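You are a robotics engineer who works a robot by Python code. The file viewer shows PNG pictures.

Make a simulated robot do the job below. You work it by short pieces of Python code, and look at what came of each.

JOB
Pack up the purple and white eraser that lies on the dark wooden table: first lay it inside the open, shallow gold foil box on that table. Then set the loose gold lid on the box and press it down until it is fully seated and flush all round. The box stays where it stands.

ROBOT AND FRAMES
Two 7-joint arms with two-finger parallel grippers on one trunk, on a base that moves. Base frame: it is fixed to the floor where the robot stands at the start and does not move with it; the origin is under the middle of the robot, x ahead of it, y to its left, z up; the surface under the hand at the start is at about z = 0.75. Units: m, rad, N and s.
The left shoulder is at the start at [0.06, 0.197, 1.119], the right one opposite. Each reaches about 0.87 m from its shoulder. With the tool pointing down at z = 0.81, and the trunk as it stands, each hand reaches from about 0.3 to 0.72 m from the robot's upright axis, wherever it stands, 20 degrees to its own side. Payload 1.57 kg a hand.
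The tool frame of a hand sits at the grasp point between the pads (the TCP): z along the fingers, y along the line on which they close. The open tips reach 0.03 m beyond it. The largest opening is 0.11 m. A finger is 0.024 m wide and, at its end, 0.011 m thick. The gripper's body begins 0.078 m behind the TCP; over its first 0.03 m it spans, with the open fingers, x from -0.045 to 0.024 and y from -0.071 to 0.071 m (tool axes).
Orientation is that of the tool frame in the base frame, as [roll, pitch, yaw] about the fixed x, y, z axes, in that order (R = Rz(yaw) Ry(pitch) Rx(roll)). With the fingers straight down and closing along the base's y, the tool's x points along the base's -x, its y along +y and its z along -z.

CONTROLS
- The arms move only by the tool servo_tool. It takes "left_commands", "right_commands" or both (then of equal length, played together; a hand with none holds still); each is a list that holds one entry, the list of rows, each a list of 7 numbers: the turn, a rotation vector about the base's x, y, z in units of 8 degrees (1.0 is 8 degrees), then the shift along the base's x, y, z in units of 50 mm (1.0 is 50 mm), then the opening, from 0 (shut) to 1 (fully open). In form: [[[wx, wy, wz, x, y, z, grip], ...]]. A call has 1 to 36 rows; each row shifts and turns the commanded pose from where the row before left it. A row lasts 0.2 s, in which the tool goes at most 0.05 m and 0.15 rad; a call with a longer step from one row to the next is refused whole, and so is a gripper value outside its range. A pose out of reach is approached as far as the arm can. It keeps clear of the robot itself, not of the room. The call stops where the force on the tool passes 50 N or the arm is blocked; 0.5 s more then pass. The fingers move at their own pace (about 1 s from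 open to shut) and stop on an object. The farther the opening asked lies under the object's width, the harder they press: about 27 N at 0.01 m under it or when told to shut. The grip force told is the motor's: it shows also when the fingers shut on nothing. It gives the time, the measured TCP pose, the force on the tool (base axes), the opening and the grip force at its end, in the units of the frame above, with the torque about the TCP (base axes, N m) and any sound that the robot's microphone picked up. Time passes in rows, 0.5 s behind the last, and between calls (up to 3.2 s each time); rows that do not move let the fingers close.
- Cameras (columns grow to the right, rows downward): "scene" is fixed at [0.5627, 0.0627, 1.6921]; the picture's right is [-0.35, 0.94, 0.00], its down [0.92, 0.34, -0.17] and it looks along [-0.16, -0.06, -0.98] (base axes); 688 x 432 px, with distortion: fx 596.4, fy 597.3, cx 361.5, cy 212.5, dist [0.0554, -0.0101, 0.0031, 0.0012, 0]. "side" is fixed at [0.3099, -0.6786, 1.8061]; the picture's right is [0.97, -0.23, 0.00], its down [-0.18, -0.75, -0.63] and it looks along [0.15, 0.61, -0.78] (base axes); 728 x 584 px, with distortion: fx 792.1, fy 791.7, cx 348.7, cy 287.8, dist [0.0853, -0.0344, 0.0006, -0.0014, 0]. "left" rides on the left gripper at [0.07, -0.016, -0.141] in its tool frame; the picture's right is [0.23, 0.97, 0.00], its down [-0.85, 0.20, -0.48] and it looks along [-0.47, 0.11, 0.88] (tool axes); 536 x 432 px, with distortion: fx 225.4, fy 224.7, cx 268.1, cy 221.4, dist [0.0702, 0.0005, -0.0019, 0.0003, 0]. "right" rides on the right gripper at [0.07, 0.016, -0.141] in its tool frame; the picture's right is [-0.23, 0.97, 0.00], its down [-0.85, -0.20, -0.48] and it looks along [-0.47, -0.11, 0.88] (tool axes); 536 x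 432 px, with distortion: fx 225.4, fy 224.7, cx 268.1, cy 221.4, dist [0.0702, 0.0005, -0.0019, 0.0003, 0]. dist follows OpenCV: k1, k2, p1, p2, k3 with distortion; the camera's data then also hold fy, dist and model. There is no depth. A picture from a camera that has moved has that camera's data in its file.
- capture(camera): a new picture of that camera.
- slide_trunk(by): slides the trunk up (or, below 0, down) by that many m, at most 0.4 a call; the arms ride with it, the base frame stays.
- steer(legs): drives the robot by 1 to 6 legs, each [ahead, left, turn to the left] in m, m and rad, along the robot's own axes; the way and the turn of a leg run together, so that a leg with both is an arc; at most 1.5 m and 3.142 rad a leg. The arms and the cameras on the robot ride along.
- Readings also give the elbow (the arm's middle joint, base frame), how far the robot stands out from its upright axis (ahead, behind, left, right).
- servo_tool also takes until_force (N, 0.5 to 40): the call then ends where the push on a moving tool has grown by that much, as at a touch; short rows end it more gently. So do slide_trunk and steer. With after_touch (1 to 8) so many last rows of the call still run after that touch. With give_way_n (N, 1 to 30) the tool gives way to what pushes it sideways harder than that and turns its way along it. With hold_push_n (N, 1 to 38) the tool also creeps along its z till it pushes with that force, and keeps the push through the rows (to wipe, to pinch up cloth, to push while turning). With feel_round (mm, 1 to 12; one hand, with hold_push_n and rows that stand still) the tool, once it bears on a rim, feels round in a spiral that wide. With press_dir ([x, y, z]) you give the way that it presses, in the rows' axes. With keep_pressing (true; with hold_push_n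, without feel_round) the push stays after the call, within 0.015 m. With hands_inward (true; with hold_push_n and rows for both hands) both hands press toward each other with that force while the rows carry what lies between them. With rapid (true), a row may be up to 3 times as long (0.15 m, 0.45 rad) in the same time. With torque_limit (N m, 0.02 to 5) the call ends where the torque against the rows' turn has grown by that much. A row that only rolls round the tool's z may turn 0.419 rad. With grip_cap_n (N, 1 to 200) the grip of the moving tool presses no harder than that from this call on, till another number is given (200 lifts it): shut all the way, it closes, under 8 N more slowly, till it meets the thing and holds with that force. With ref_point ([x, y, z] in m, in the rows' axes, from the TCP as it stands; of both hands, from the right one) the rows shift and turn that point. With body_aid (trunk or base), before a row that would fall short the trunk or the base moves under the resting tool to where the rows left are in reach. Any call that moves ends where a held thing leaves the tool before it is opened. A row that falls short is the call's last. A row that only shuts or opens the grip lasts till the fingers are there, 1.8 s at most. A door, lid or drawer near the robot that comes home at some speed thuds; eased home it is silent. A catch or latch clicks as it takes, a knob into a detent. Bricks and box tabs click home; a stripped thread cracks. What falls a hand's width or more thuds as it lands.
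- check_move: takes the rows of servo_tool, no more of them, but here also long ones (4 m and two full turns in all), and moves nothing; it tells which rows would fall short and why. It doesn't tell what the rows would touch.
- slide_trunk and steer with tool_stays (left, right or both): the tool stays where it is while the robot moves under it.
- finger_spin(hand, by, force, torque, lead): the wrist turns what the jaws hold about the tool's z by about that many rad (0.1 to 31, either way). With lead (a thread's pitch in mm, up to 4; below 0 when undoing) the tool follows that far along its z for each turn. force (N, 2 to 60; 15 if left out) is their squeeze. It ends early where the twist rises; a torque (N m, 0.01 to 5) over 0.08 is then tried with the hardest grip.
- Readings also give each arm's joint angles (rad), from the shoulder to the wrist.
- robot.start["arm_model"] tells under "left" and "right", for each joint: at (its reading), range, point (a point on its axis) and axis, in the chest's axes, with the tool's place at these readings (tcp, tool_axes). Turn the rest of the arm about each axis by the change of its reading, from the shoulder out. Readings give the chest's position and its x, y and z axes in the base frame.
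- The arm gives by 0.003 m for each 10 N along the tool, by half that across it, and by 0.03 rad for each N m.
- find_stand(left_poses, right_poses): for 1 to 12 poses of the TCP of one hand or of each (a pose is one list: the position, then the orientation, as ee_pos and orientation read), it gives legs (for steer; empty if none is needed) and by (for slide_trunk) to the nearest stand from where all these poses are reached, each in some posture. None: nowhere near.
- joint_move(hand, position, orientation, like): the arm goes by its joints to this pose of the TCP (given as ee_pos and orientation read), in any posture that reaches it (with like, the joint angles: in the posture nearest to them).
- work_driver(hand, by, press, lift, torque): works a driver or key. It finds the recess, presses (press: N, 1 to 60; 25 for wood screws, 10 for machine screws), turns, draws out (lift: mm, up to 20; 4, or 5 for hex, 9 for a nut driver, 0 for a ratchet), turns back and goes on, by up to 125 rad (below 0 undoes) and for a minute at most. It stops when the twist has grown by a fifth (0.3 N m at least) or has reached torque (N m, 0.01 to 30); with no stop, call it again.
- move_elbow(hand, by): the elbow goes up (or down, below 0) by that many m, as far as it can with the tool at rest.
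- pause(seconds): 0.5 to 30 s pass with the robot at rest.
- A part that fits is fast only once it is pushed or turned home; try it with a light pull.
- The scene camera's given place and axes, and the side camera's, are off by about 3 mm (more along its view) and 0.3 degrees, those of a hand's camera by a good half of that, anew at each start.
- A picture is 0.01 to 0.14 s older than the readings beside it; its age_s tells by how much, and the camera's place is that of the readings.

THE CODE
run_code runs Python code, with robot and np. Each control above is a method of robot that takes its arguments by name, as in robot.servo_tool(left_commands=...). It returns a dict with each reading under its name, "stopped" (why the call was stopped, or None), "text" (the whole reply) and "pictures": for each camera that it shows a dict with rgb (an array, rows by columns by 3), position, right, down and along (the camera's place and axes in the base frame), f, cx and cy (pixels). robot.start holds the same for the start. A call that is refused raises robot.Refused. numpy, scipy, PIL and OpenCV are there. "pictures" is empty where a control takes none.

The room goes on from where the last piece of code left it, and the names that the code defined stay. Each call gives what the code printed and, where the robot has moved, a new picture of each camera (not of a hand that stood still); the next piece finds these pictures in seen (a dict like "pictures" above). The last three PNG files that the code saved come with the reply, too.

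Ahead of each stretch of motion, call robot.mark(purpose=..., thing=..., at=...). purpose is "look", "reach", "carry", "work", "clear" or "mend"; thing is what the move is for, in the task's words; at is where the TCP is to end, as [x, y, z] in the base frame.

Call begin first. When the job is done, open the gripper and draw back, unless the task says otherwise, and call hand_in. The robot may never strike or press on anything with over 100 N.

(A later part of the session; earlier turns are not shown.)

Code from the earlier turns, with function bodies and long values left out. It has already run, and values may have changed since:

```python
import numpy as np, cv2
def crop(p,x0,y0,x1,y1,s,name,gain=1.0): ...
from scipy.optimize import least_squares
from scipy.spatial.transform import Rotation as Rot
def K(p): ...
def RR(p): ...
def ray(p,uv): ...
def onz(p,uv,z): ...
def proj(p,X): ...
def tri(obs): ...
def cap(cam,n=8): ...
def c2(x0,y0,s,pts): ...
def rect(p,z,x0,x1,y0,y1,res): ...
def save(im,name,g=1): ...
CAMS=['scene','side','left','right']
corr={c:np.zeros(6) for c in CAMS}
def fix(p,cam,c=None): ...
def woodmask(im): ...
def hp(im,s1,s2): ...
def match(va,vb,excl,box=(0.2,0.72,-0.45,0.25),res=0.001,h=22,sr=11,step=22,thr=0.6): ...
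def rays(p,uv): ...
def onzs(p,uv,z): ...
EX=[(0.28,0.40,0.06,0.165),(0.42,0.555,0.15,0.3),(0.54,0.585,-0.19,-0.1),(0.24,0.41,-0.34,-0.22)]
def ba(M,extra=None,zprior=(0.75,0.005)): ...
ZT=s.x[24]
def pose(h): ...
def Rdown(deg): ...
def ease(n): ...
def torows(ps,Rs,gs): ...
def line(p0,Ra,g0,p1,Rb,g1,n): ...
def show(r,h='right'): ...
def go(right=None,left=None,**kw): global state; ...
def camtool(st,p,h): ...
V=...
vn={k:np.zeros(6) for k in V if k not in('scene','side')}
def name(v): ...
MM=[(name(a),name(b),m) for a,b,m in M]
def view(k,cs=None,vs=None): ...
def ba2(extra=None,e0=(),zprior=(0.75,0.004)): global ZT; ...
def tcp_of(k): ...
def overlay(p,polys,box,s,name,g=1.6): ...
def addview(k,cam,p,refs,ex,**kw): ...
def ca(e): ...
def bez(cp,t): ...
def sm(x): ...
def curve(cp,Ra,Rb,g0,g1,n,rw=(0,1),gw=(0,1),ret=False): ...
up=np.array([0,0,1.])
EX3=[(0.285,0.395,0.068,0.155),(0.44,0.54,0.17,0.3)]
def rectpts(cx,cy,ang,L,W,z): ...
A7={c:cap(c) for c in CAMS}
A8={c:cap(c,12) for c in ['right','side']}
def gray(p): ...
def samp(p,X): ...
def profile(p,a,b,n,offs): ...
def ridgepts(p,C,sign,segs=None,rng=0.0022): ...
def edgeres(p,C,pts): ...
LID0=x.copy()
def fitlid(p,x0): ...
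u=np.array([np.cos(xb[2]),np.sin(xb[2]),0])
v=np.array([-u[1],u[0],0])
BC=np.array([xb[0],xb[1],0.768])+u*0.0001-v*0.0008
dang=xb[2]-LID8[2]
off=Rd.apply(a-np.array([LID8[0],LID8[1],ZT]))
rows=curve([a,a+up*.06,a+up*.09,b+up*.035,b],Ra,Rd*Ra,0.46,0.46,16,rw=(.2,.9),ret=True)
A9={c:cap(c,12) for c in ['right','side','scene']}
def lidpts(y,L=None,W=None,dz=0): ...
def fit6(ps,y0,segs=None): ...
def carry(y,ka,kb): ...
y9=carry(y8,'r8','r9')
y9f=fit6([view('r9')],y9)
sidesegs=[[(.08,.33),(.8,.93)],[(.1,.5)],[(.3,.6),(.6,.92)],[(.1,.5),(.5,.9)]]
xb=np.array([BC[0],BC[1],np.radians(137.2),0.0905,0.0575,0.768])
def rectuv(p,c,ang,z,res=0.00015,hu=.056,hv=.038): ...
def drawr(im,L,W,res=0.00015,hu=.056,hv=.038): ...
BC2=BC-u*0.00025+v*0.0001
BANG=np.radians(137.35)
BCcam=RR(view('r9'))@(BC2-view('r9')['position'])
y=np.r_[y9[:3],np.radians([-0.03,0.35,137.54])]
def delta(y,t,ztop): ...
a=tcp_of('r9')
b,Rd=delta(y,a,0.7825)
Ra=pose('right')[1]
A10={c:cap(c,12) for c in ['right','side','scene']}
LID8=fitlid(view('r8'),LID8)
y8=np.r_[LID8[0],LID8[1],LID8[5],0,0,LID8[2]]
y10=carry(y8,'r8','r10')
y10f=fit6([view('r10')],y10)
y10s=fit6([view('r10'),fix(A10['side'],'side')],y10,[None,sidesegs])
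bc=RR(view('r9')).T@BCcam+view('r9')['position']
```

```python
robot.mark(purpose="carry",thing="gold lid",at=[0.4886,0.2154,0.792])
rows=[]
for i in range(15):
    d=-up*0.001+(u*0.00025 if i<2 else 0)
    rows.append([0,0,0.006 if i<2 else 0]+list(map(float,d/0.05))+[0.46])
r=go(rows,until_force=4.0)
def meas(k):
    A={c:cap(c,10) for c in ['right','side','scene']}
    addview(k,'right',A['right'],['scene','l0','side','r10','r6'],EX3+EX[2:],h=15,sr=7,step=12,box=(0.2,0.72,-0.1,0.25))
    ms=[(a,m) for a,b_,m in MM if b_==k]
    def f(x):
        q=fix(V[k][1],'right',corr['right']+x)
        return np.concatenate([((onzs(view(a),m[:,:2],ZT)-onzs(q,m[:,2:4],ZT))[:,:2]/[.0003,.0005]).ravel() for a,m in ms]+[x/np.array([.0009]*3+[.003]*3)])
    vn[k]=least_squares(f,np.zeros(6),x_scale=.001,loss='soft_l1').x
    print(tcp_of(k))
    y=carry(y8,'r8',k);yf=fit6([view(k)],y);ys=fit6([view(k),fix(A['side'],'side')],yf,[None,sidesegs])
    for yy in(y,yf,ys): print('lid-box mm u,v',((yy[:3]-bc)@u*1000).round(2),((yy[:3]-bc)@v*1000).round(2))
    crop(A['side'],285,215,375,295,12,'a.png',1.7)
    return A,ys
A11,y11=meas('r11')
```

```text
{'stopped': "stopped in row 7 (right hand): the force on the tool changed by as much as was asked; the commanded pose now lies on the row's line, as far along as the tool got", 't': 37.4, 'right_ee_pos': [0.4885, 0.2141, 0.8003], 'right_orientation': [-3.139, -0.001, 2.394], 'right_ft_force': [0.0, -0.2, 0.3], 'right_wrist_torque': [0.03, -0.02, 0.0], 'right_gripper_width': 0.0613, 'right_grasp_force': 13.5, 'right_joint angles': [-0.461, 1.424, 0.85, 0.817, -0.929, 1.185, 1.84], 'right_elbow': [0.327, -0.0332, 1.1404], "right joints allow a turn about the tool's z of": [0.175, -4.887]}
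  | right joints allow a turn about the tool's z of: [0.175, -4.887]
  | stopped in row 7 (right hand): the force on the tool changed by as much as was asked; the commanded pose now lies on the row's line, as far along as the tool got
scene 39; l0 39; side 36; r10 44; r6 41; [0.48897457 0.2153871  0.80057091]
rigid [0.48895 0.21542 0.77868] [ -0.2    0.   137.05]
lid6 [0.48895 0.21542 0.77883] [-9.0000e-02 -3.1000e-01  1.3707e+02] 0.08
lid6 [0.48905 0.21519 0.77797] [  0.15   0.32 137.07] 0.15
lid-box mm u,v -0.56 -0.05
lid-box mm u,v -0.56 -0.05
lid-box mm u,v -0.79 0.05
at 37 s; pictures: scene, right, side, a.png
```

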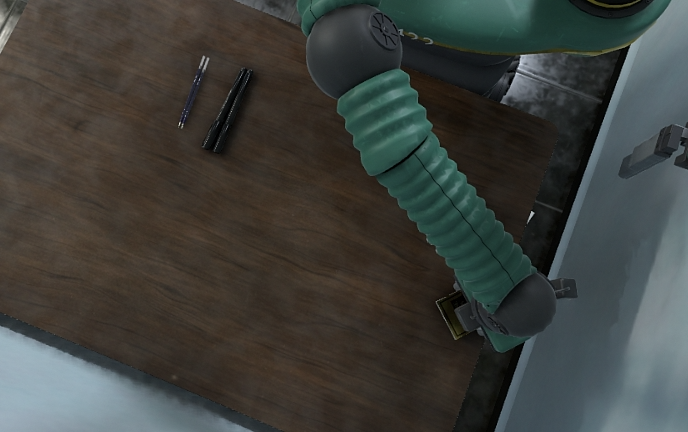

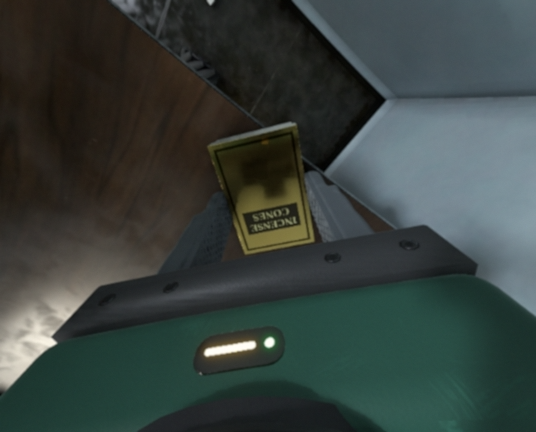

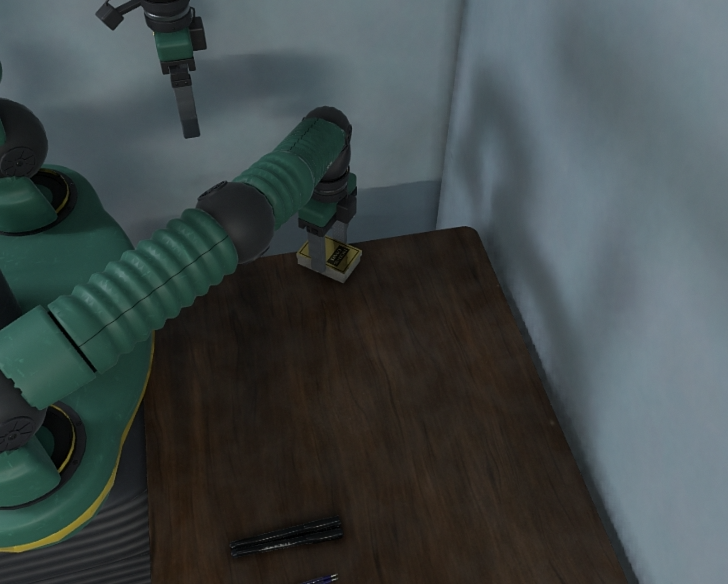

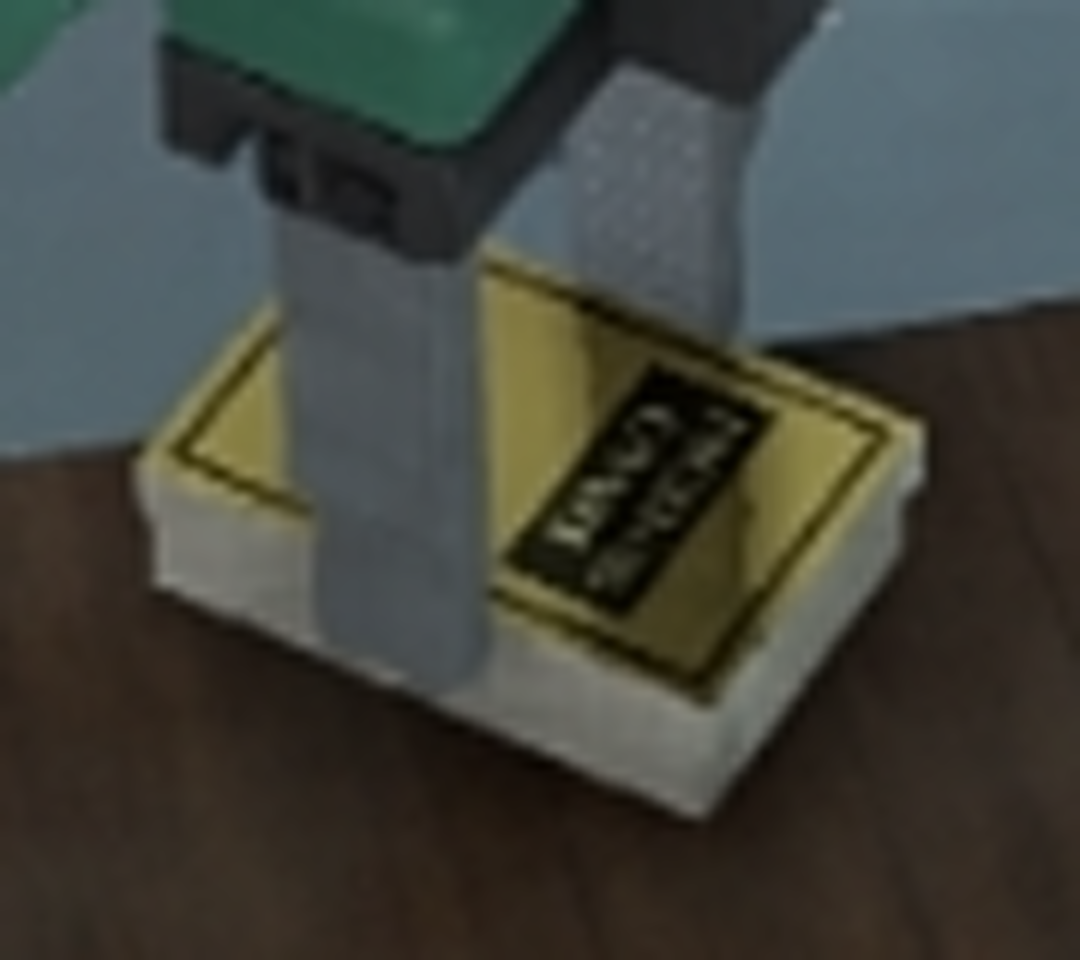

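```python
robot.mark(purpose="carry",thing="gold lid",at=[0.4884,0.2159,0.801])
rows=[[0,0,0.01]+list(map(float,(up*0.0005+u*0.0002)/0.05))+[0.46],[0,0,0.015]+list(map(float,(u*0.0005)/0.05))+[0.46]]
r=go(rows)
A12,y12=meas('r12')
d=np.abs(A12['side']['rgb']-A9['side']['rgb']);crop({'rgb':d},285,215,375,295,12,'b.png',5)
```

```text
{'stopped': None, 't': 38.0, 'right_ee_pos': [0.4881, 0.2153, 0.7992], 'right_orientation': [-3.139, -0.002, 2.402], 'right_ft_force': [0.1, 0.4, 0.3], 'right_wrist_torque': [0.02, 0.0, -0.01], 'right_gripper_width': 0.0613, 'right_grasp_force': 13.5, 'right_joint angles': [-0.461, 1.422, 0.85, 0.819, -0.929, 1.187, 1.834], 'right_elbow': [0.3273, -0.0342, 1.141], "right joints allow a turn about the tool's z of": [0.0, -4.887]}
  | right joints allow a turn about the tool's z of: [0.0, -4.887]
scene 36; l0 36; side 32; r10 44; r6 38; [0.488271   0.21616382 0.80043799]
rigid [0.48798 0.21578 0.77864] [-1.5000e-01  1.0000e-02  1.3721e+02]
lid6 [0.48799 0.21579 0.77878] [ 1.0000e-02 -2.9000e-01  1.3723e+02] 0.08
lid6 [0.48807 0.21557 0.77803] [  0.14   0.28 137.27] 0.13
lid-box mm u,v 0.4 0.34
lid-box mm u,v 0.39 0.34
lid-box mm u,v 0.19 0.44
at 38 s; pictures: scene, side, a.png, b.png
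```

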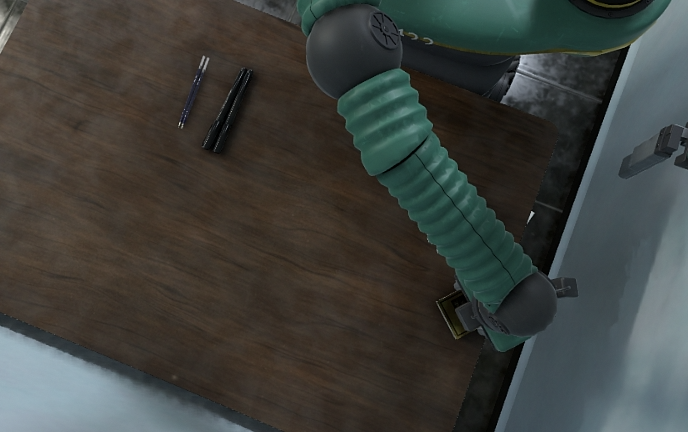

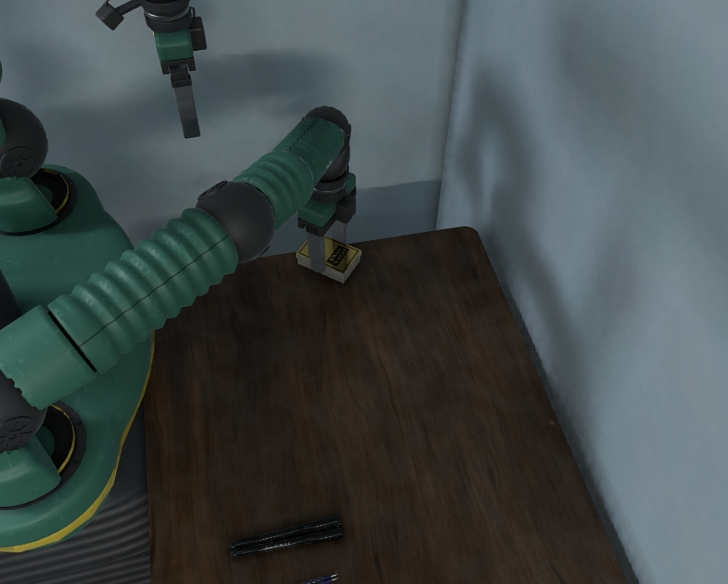

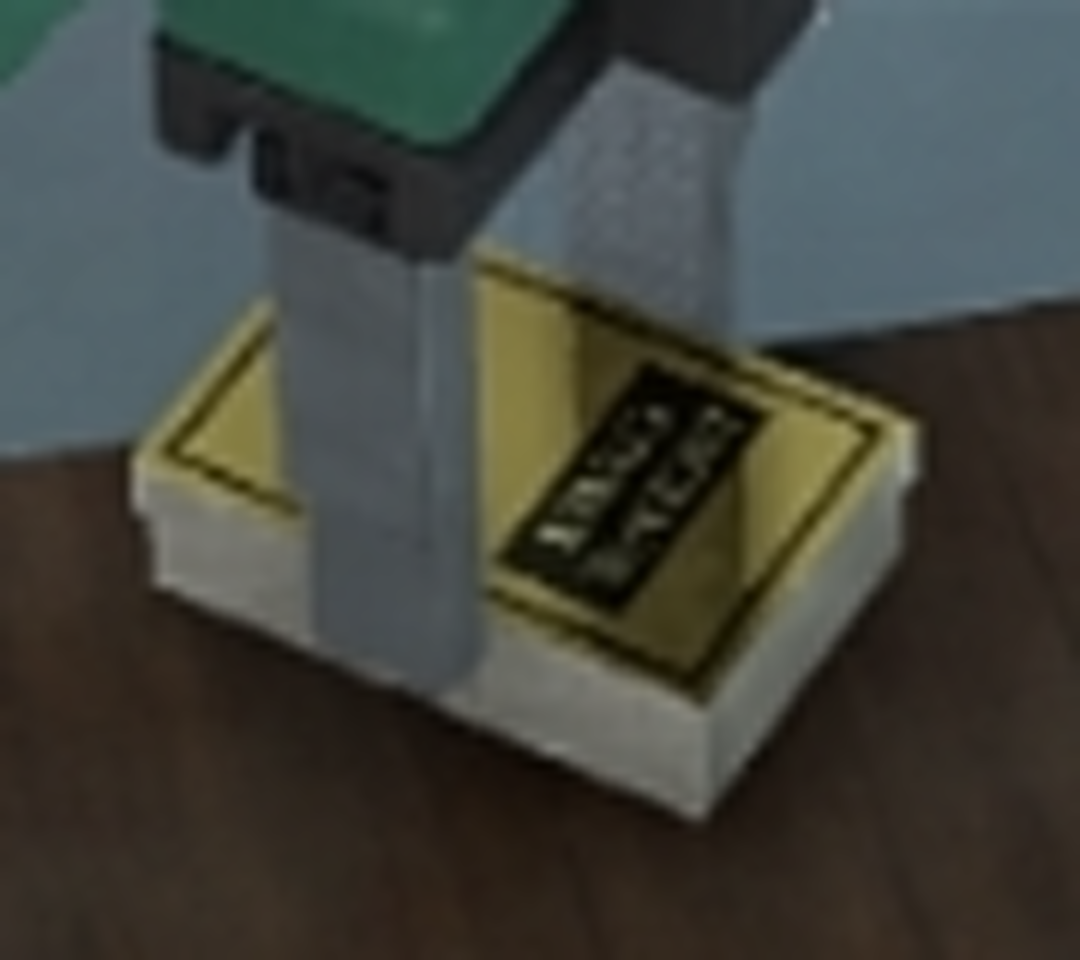

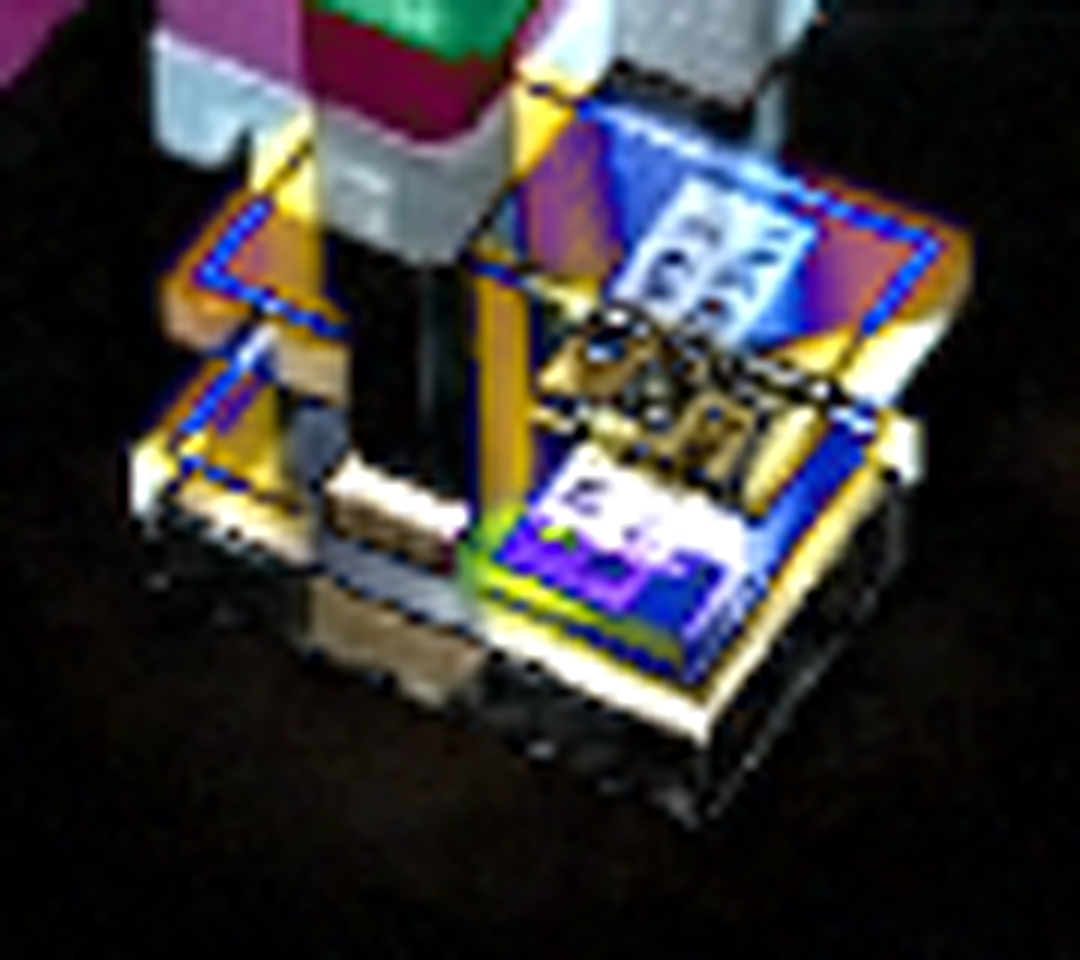

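```python
robot.mark(purpose="work",thing="gold lid",at=[0.4884,0.2159,0.791])
rows=[]
for i in range(13):
    d=-up*0.001+(-v*0.0002 if i<1 else 0)
    rows.append([0,0,0]+list(map(float,d/0.05))+[0.46])
r=go(rows,until_force=8.0)
A13,y13=meas('r13')
```

```text
{'stopped': None, 't': 40.9, 'right_ee_pos': [0.4874, 0.2149, 0.7895], 'right_orientation': [-3.141, 0.0, 2.402], 'right_ft_force': [1.3, 1.0, 6.4], 'right_wrist_torque': [-0.02, -0.03, 0.01], 'right_gripper_width': 0.0613, 'right_grasp_force': 13.2, 'right_joint angles': [-0.468, 1.442, 0.84, 0.806, -0.929, 1.171, 1.829], 'right_elbow': [0.3259, -0.0348, 1.1338], "right joints allow a turn about the tool's z of": [0.0, -4.887]}
  | right joints allow a turn about the tool's z of: [0.0, -4.887]
  | heard: snap
scene 32; l0 33; side 29; r10 38; r6 38; [0.48804327 0.21528784 0.7910228 ]
rigid [0.48786 0.21541 0.76906] [-2.900e-01 -1.000e-02  1.375e+02]
lid6 [0.48786 0.21541 0.76921] [ -0.18  -0.32 137.52] 0.08
lid6 [0.48793 0.21524 0.76851] [2.0000e-02 2.1000e-01 1.3754e+02] 0.13
lid-box mm u,v 0.23 0.69
lid-box mm u,v 0.23 0.69
lid-box mm u,v 0.06 0.78
at 41 s; pictures: scene, right, side, a.png
```

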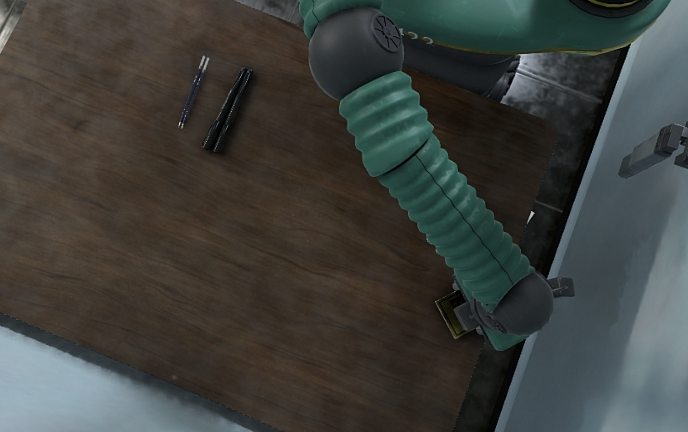

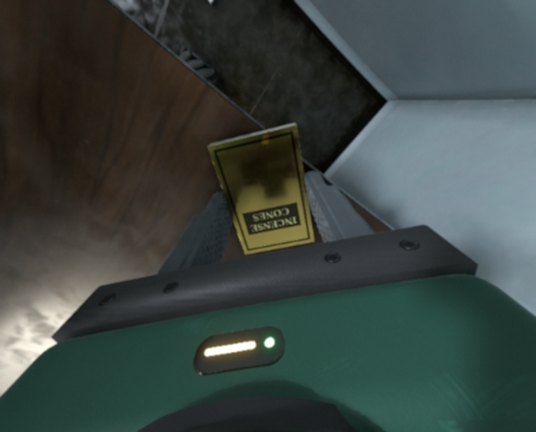

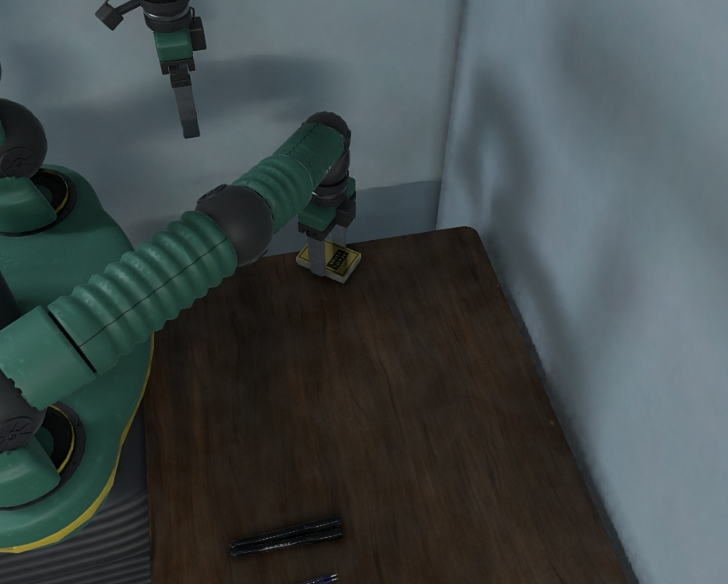

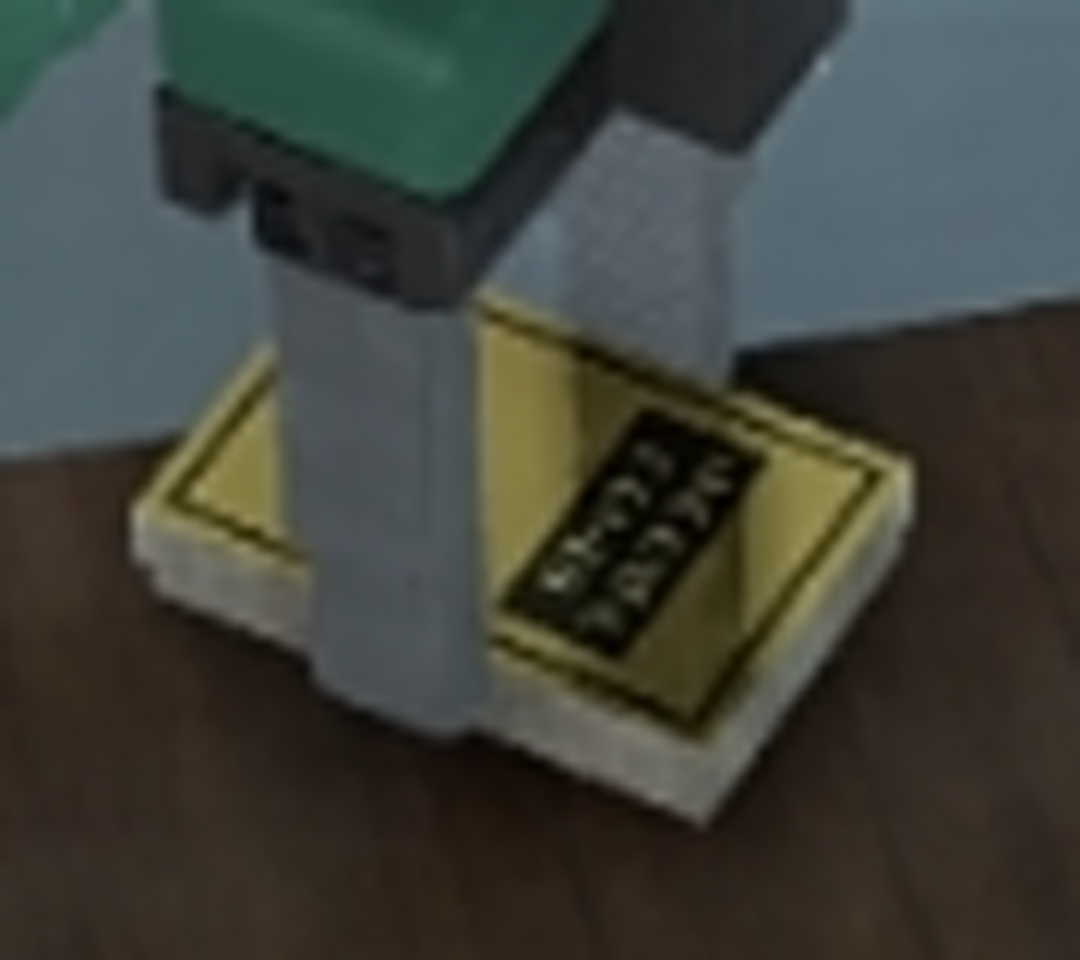

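```python
robot.mark(purpose="work",thing="gold lid",at=[0.488,0.2153,0.790])
r=go([[0,0,0,0,0,-0.015,0.46]]*4+[[0,0,0,0,0,0,0.46]]*2)
A14,y14=meas('r14')
```

```text
{'stopped': None, 't': 42.2, 'right_ee_pos': [0.4876, 0.2154, 0.7893], 'right_orientation': [-3.138, 0.002, 2.403], 'right_ft_force': [-0.1, -2.6, 12.2], 'right_mean force': [-0.35, -1.68, 12.15], 'right_wrist_torque': [-0.11, 0.05, 0.04], 'right_gripper_width': 0.0613, 'right_grasp_force': 13.2, 'right_joint angles': [-0.461, 1.473, 0.908, 0.782, -1.0, 1.203, 1.836], 'right_elbow': [0.3306, -0.0342, 1.1281], "right joints allow a turn about the tool's z of": [0.0, -4.887]}
  | right joints allow a turn about the tool's z of: [0.0, -4.887]
scene 32; l0 33; side 29; r10 38; r6 38; [0.48827926 0.21574872 0.79053744]
rigid [0.48801 0.21588 0.76852] [-1.1000e-01  6.0000e-02  1.3758e+02]
lid6 [0.48801 0.21585 0.7686 ] [-2.0000e-02 -2.0000e-01  1.3762e+02] 0.09
lid6 [0.48808 0.21568 0.76797] [  0.2    0.3  137.63] 0.12
lid-box mm u,v 0.44 0.25
lid-box mm u,v 0.42 0.27
lid-box mm u,v 0.26 0.36
at 42 s; pictures: scene, side, a.png
```

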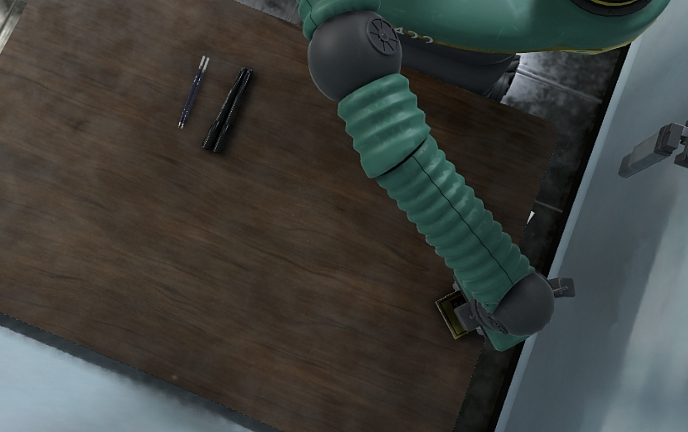

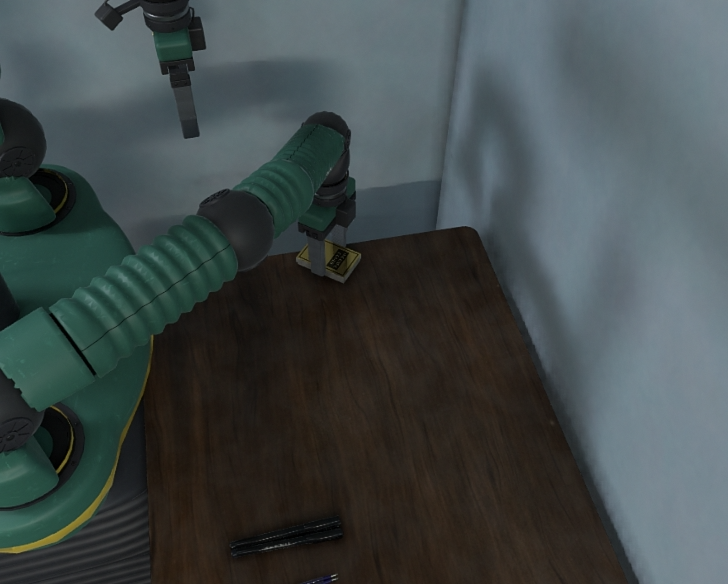

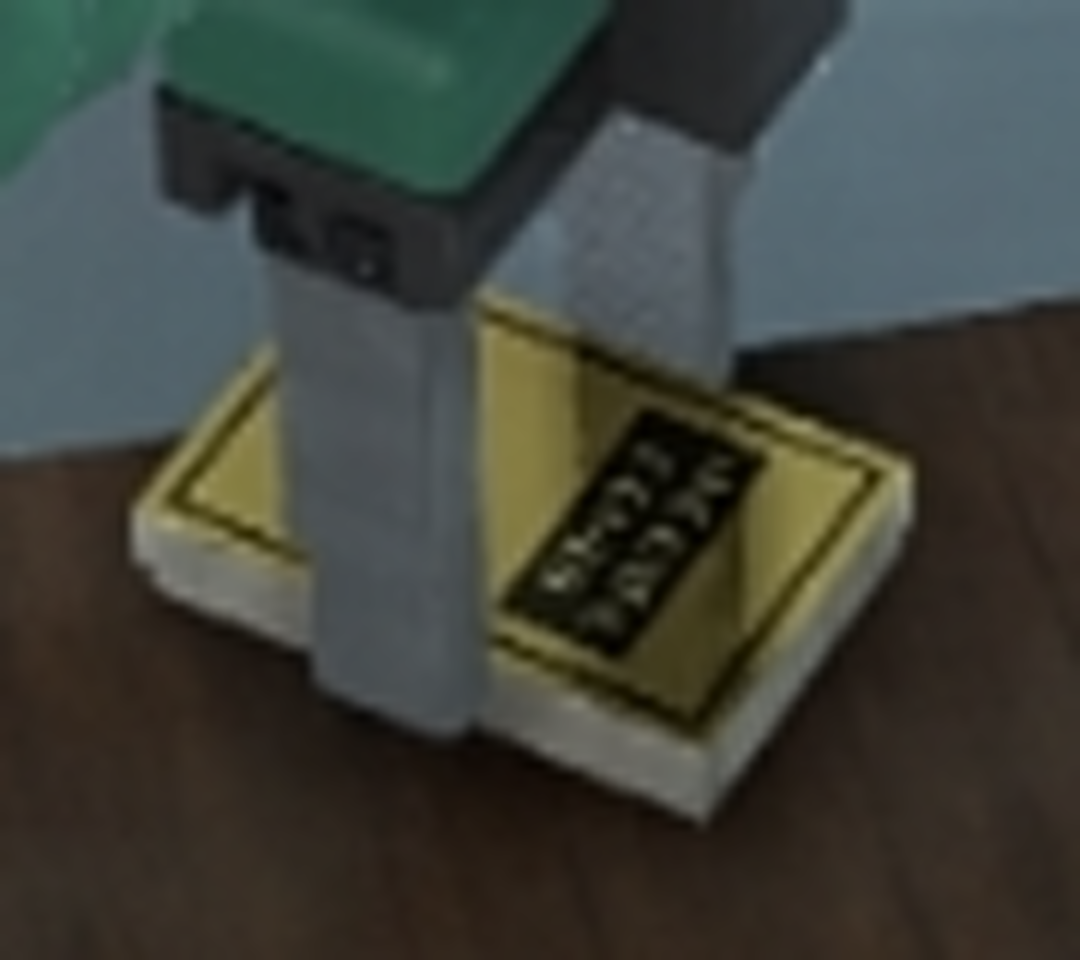

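```python
a=np.array([0.488,0.2156,0.790]);b=np.array([0.44,0.06,0.93])
robot.mark(purpose="clear",thing="gold lid",at=list(b))
r=go([[0,0,0,0,0,0.045,0.46]]*2+[[0,0,0,0,0,0,0.78]]*2)
if r['right_gripper_width']>0.075:
    Ra=pose('right')[1]
    r=go(curve([a,a+up*.06,a+up*.10,a+up*.13,b],Ra,Rot.from_euler('z',10,degrees=True)*Ra,0.78,0.78,13,rw=(.35,1)))
A15={c:cap(c,10) for c in CAMS}
yF=fit6([fix(A15['scene'],'scene'),fix(A15['side'],'side')],y14)
print('corner heights over table, mm',((lidpts(yF,.095,.0625)[:,2]-ZT)*1000).round(1))
y0=fit6([view('scene'),view('side')],np.r_[LID0[:2],LID0[5],0,0,LID0[2]])
crop(A15['side'],285,215,375,295,12,'a.png',1.7)
crop(A15['scene'],425,265,520,345,11,'b.png',1.4)
uv=proj(fix(A15['right'],'right'),yF[:3])[0].astype(int);print(uv)
crop(A15['right'],max(uv[0]-70,0),max(uv[1]-60,0),uv[0]+70,uv[1]+60,7,'c.png',1.6)
```

```text
{'stopped': None, 't': 43.3, 'right_ee_pos': [0.4884, 0.2158, 0.7891], 'right_orientation': [-3.137, 0.0, 2.403], 'right_ft_force': [0.9, -0.9, -0.4], 'right_mean force': [-0.07, -0.03, -0.16], 'right_wrist_torque': [-0.01, -0.02, -0.03], 'right_gripper_width': 0.0855, 'right_grasp_force': 0.1, 'right_joint angles': [-0.459, 1.471, 0.906, 0.787, -1.0, 1.199, 1.84], 'right_elbow': [0.3262, -0.0341, 1.1277], "right joints allow a turn about the tool's z of": [0.175, -4.887]}
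  | right joints allow a turn about the tool's z of: [0.175, -4.887]
{'stopped': None, 't': 46.3, 'right_ee_pos': [0.4389, 0.0595, 0.9286], 'right_orientation': [-3.141, -0.002, 2.572], 'right_ft_force': [-1.6, 0.5, 0.1], 'right_wrist_torque': [0.0, 0.05, -0.03], 'right_gripper_width': 0.0855, 'right_grasp_force': 0.0, 'right_joint angles': [0.152, 0.927, 1.103, 1.717, -0.922, 1.108, 1.819], 'right_elbow': [0.3211, -0.2038, 1.295], "right joints allow a turn about the tool's z of": [1.745, -4.887]}
  | right joints allow a turn about the tool's z of: [1.745, -4.887]
lid6 [0.48796 0.21581 0.76837] [ -0.14  -0.36 137.53] 0.13
corner heights over table, mm [17.9 18.5 18.7 18.1]
lid6 [0.34219 0.10726 0.76108] [  0.19   0.   178.25] 0.05
[396  83]
at 46 s; pictures: scene, right, side, a.png, b.png, c.png
```

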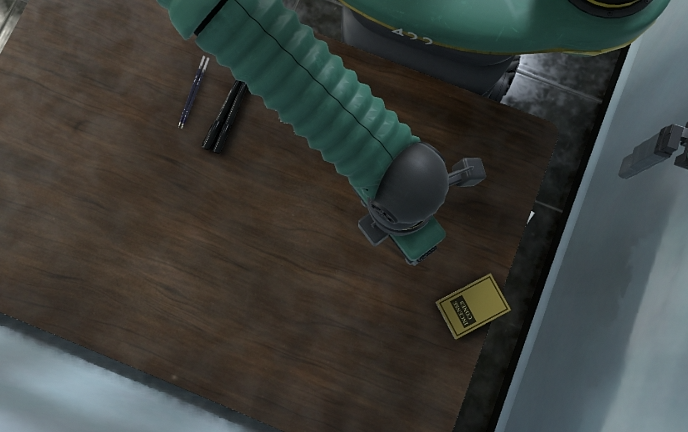

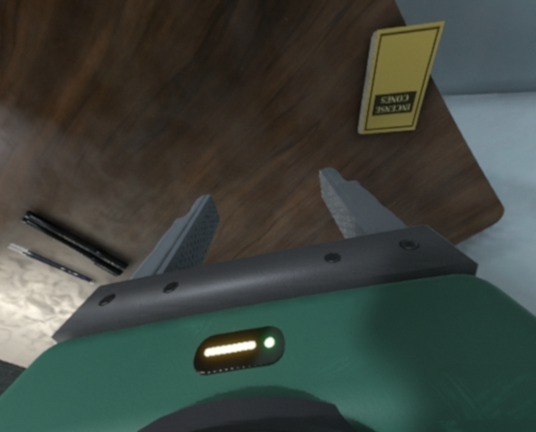

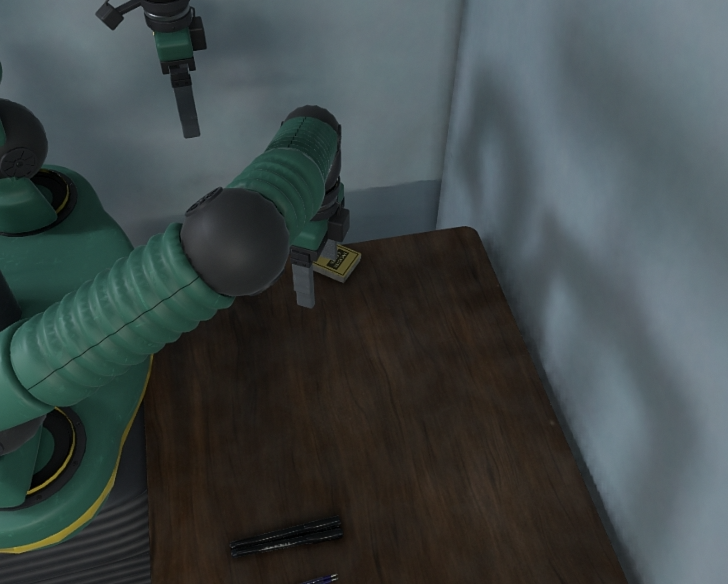

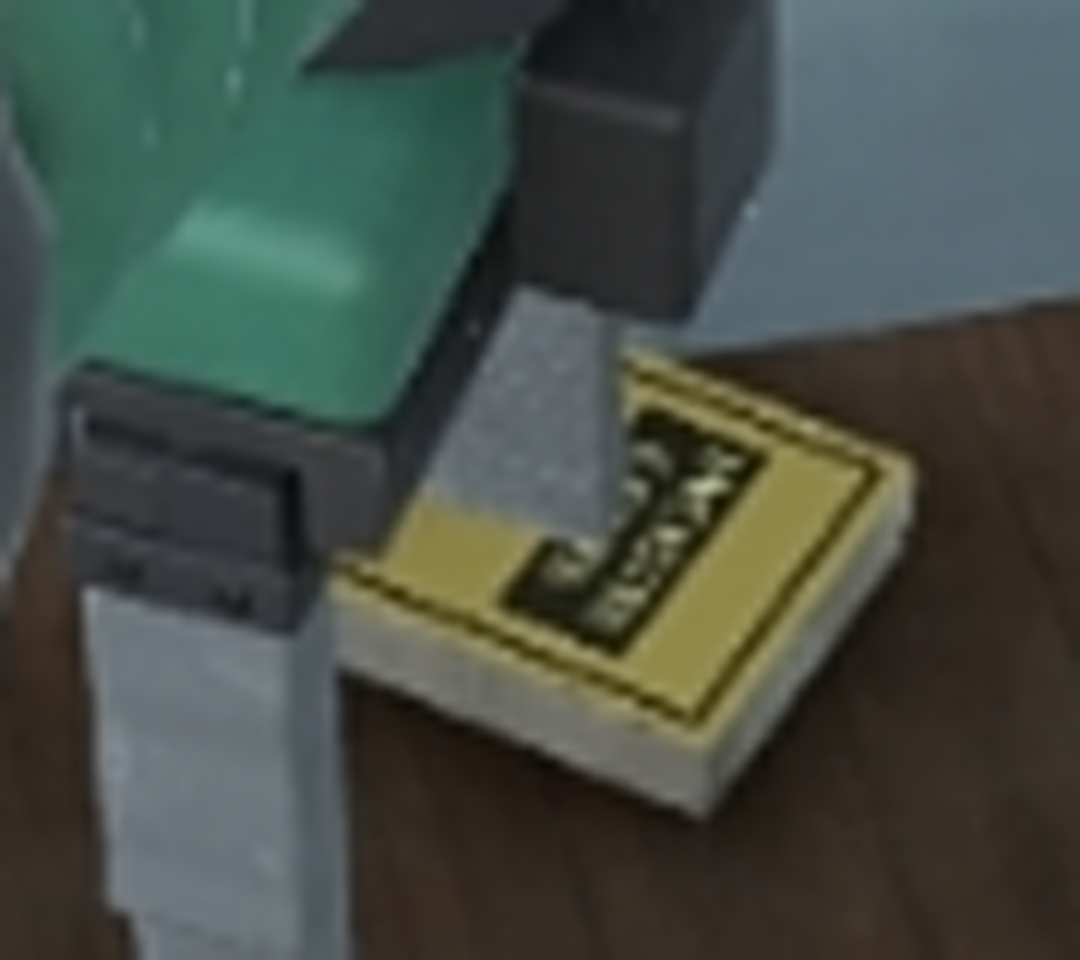

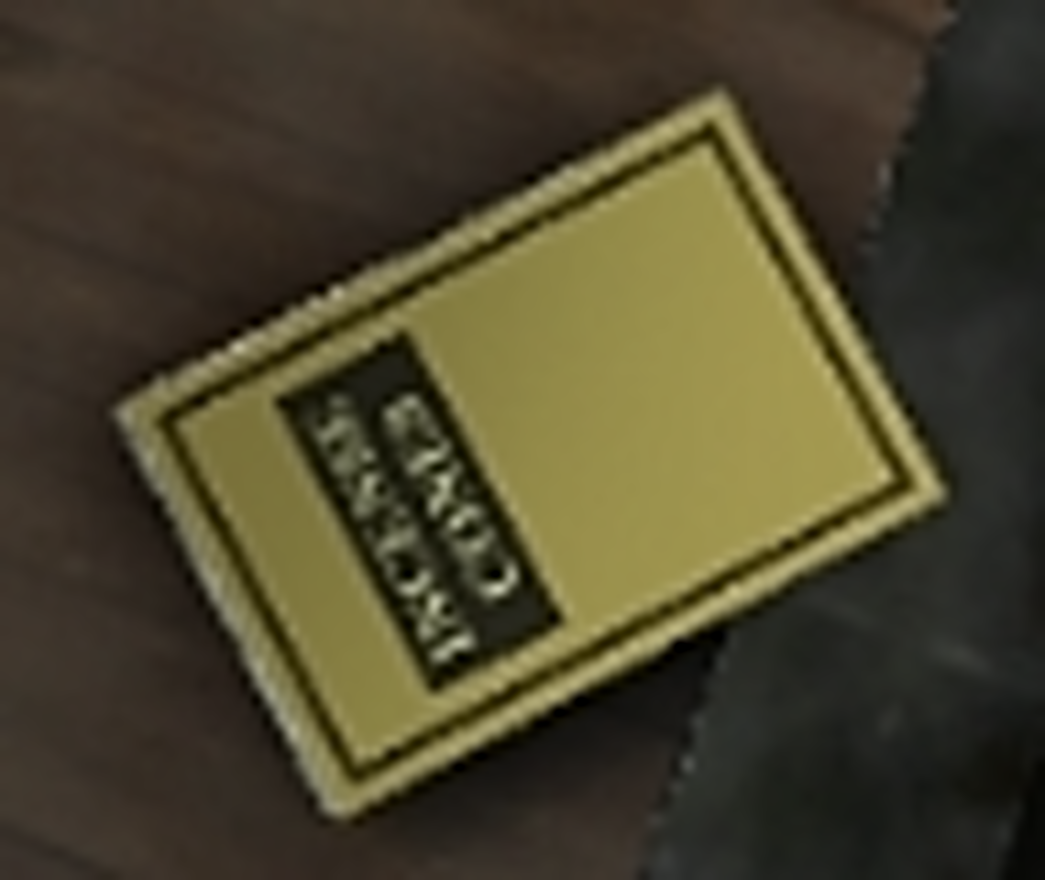

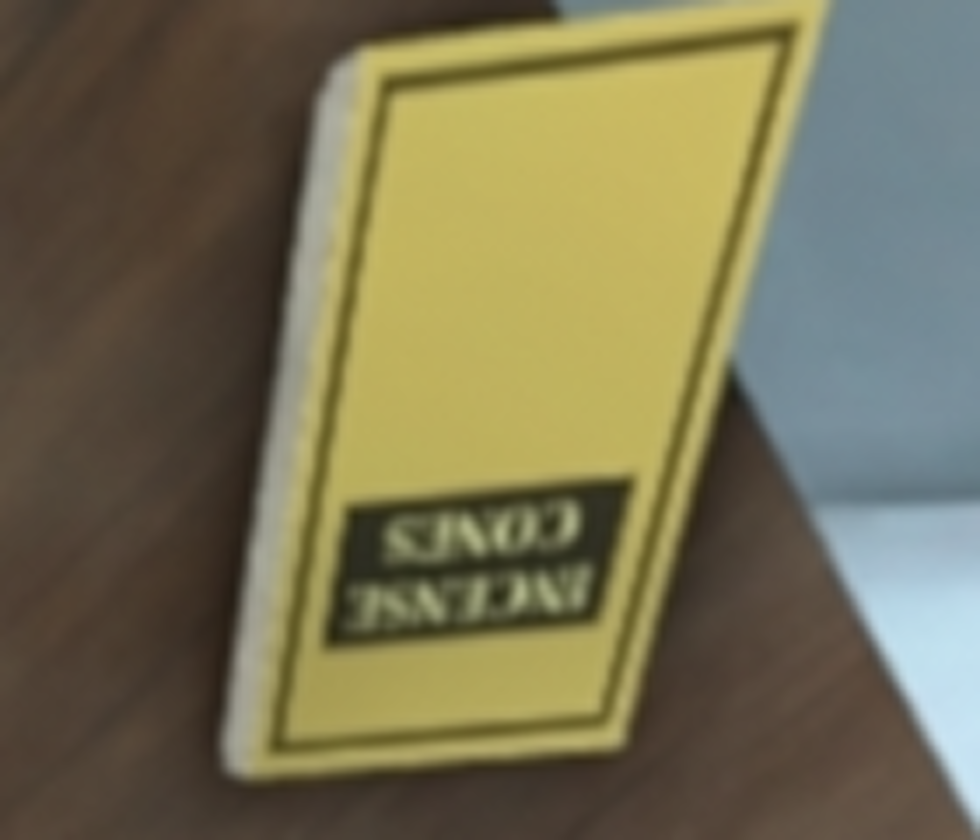

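Request:
hand_in()

```text
Handed in.
```

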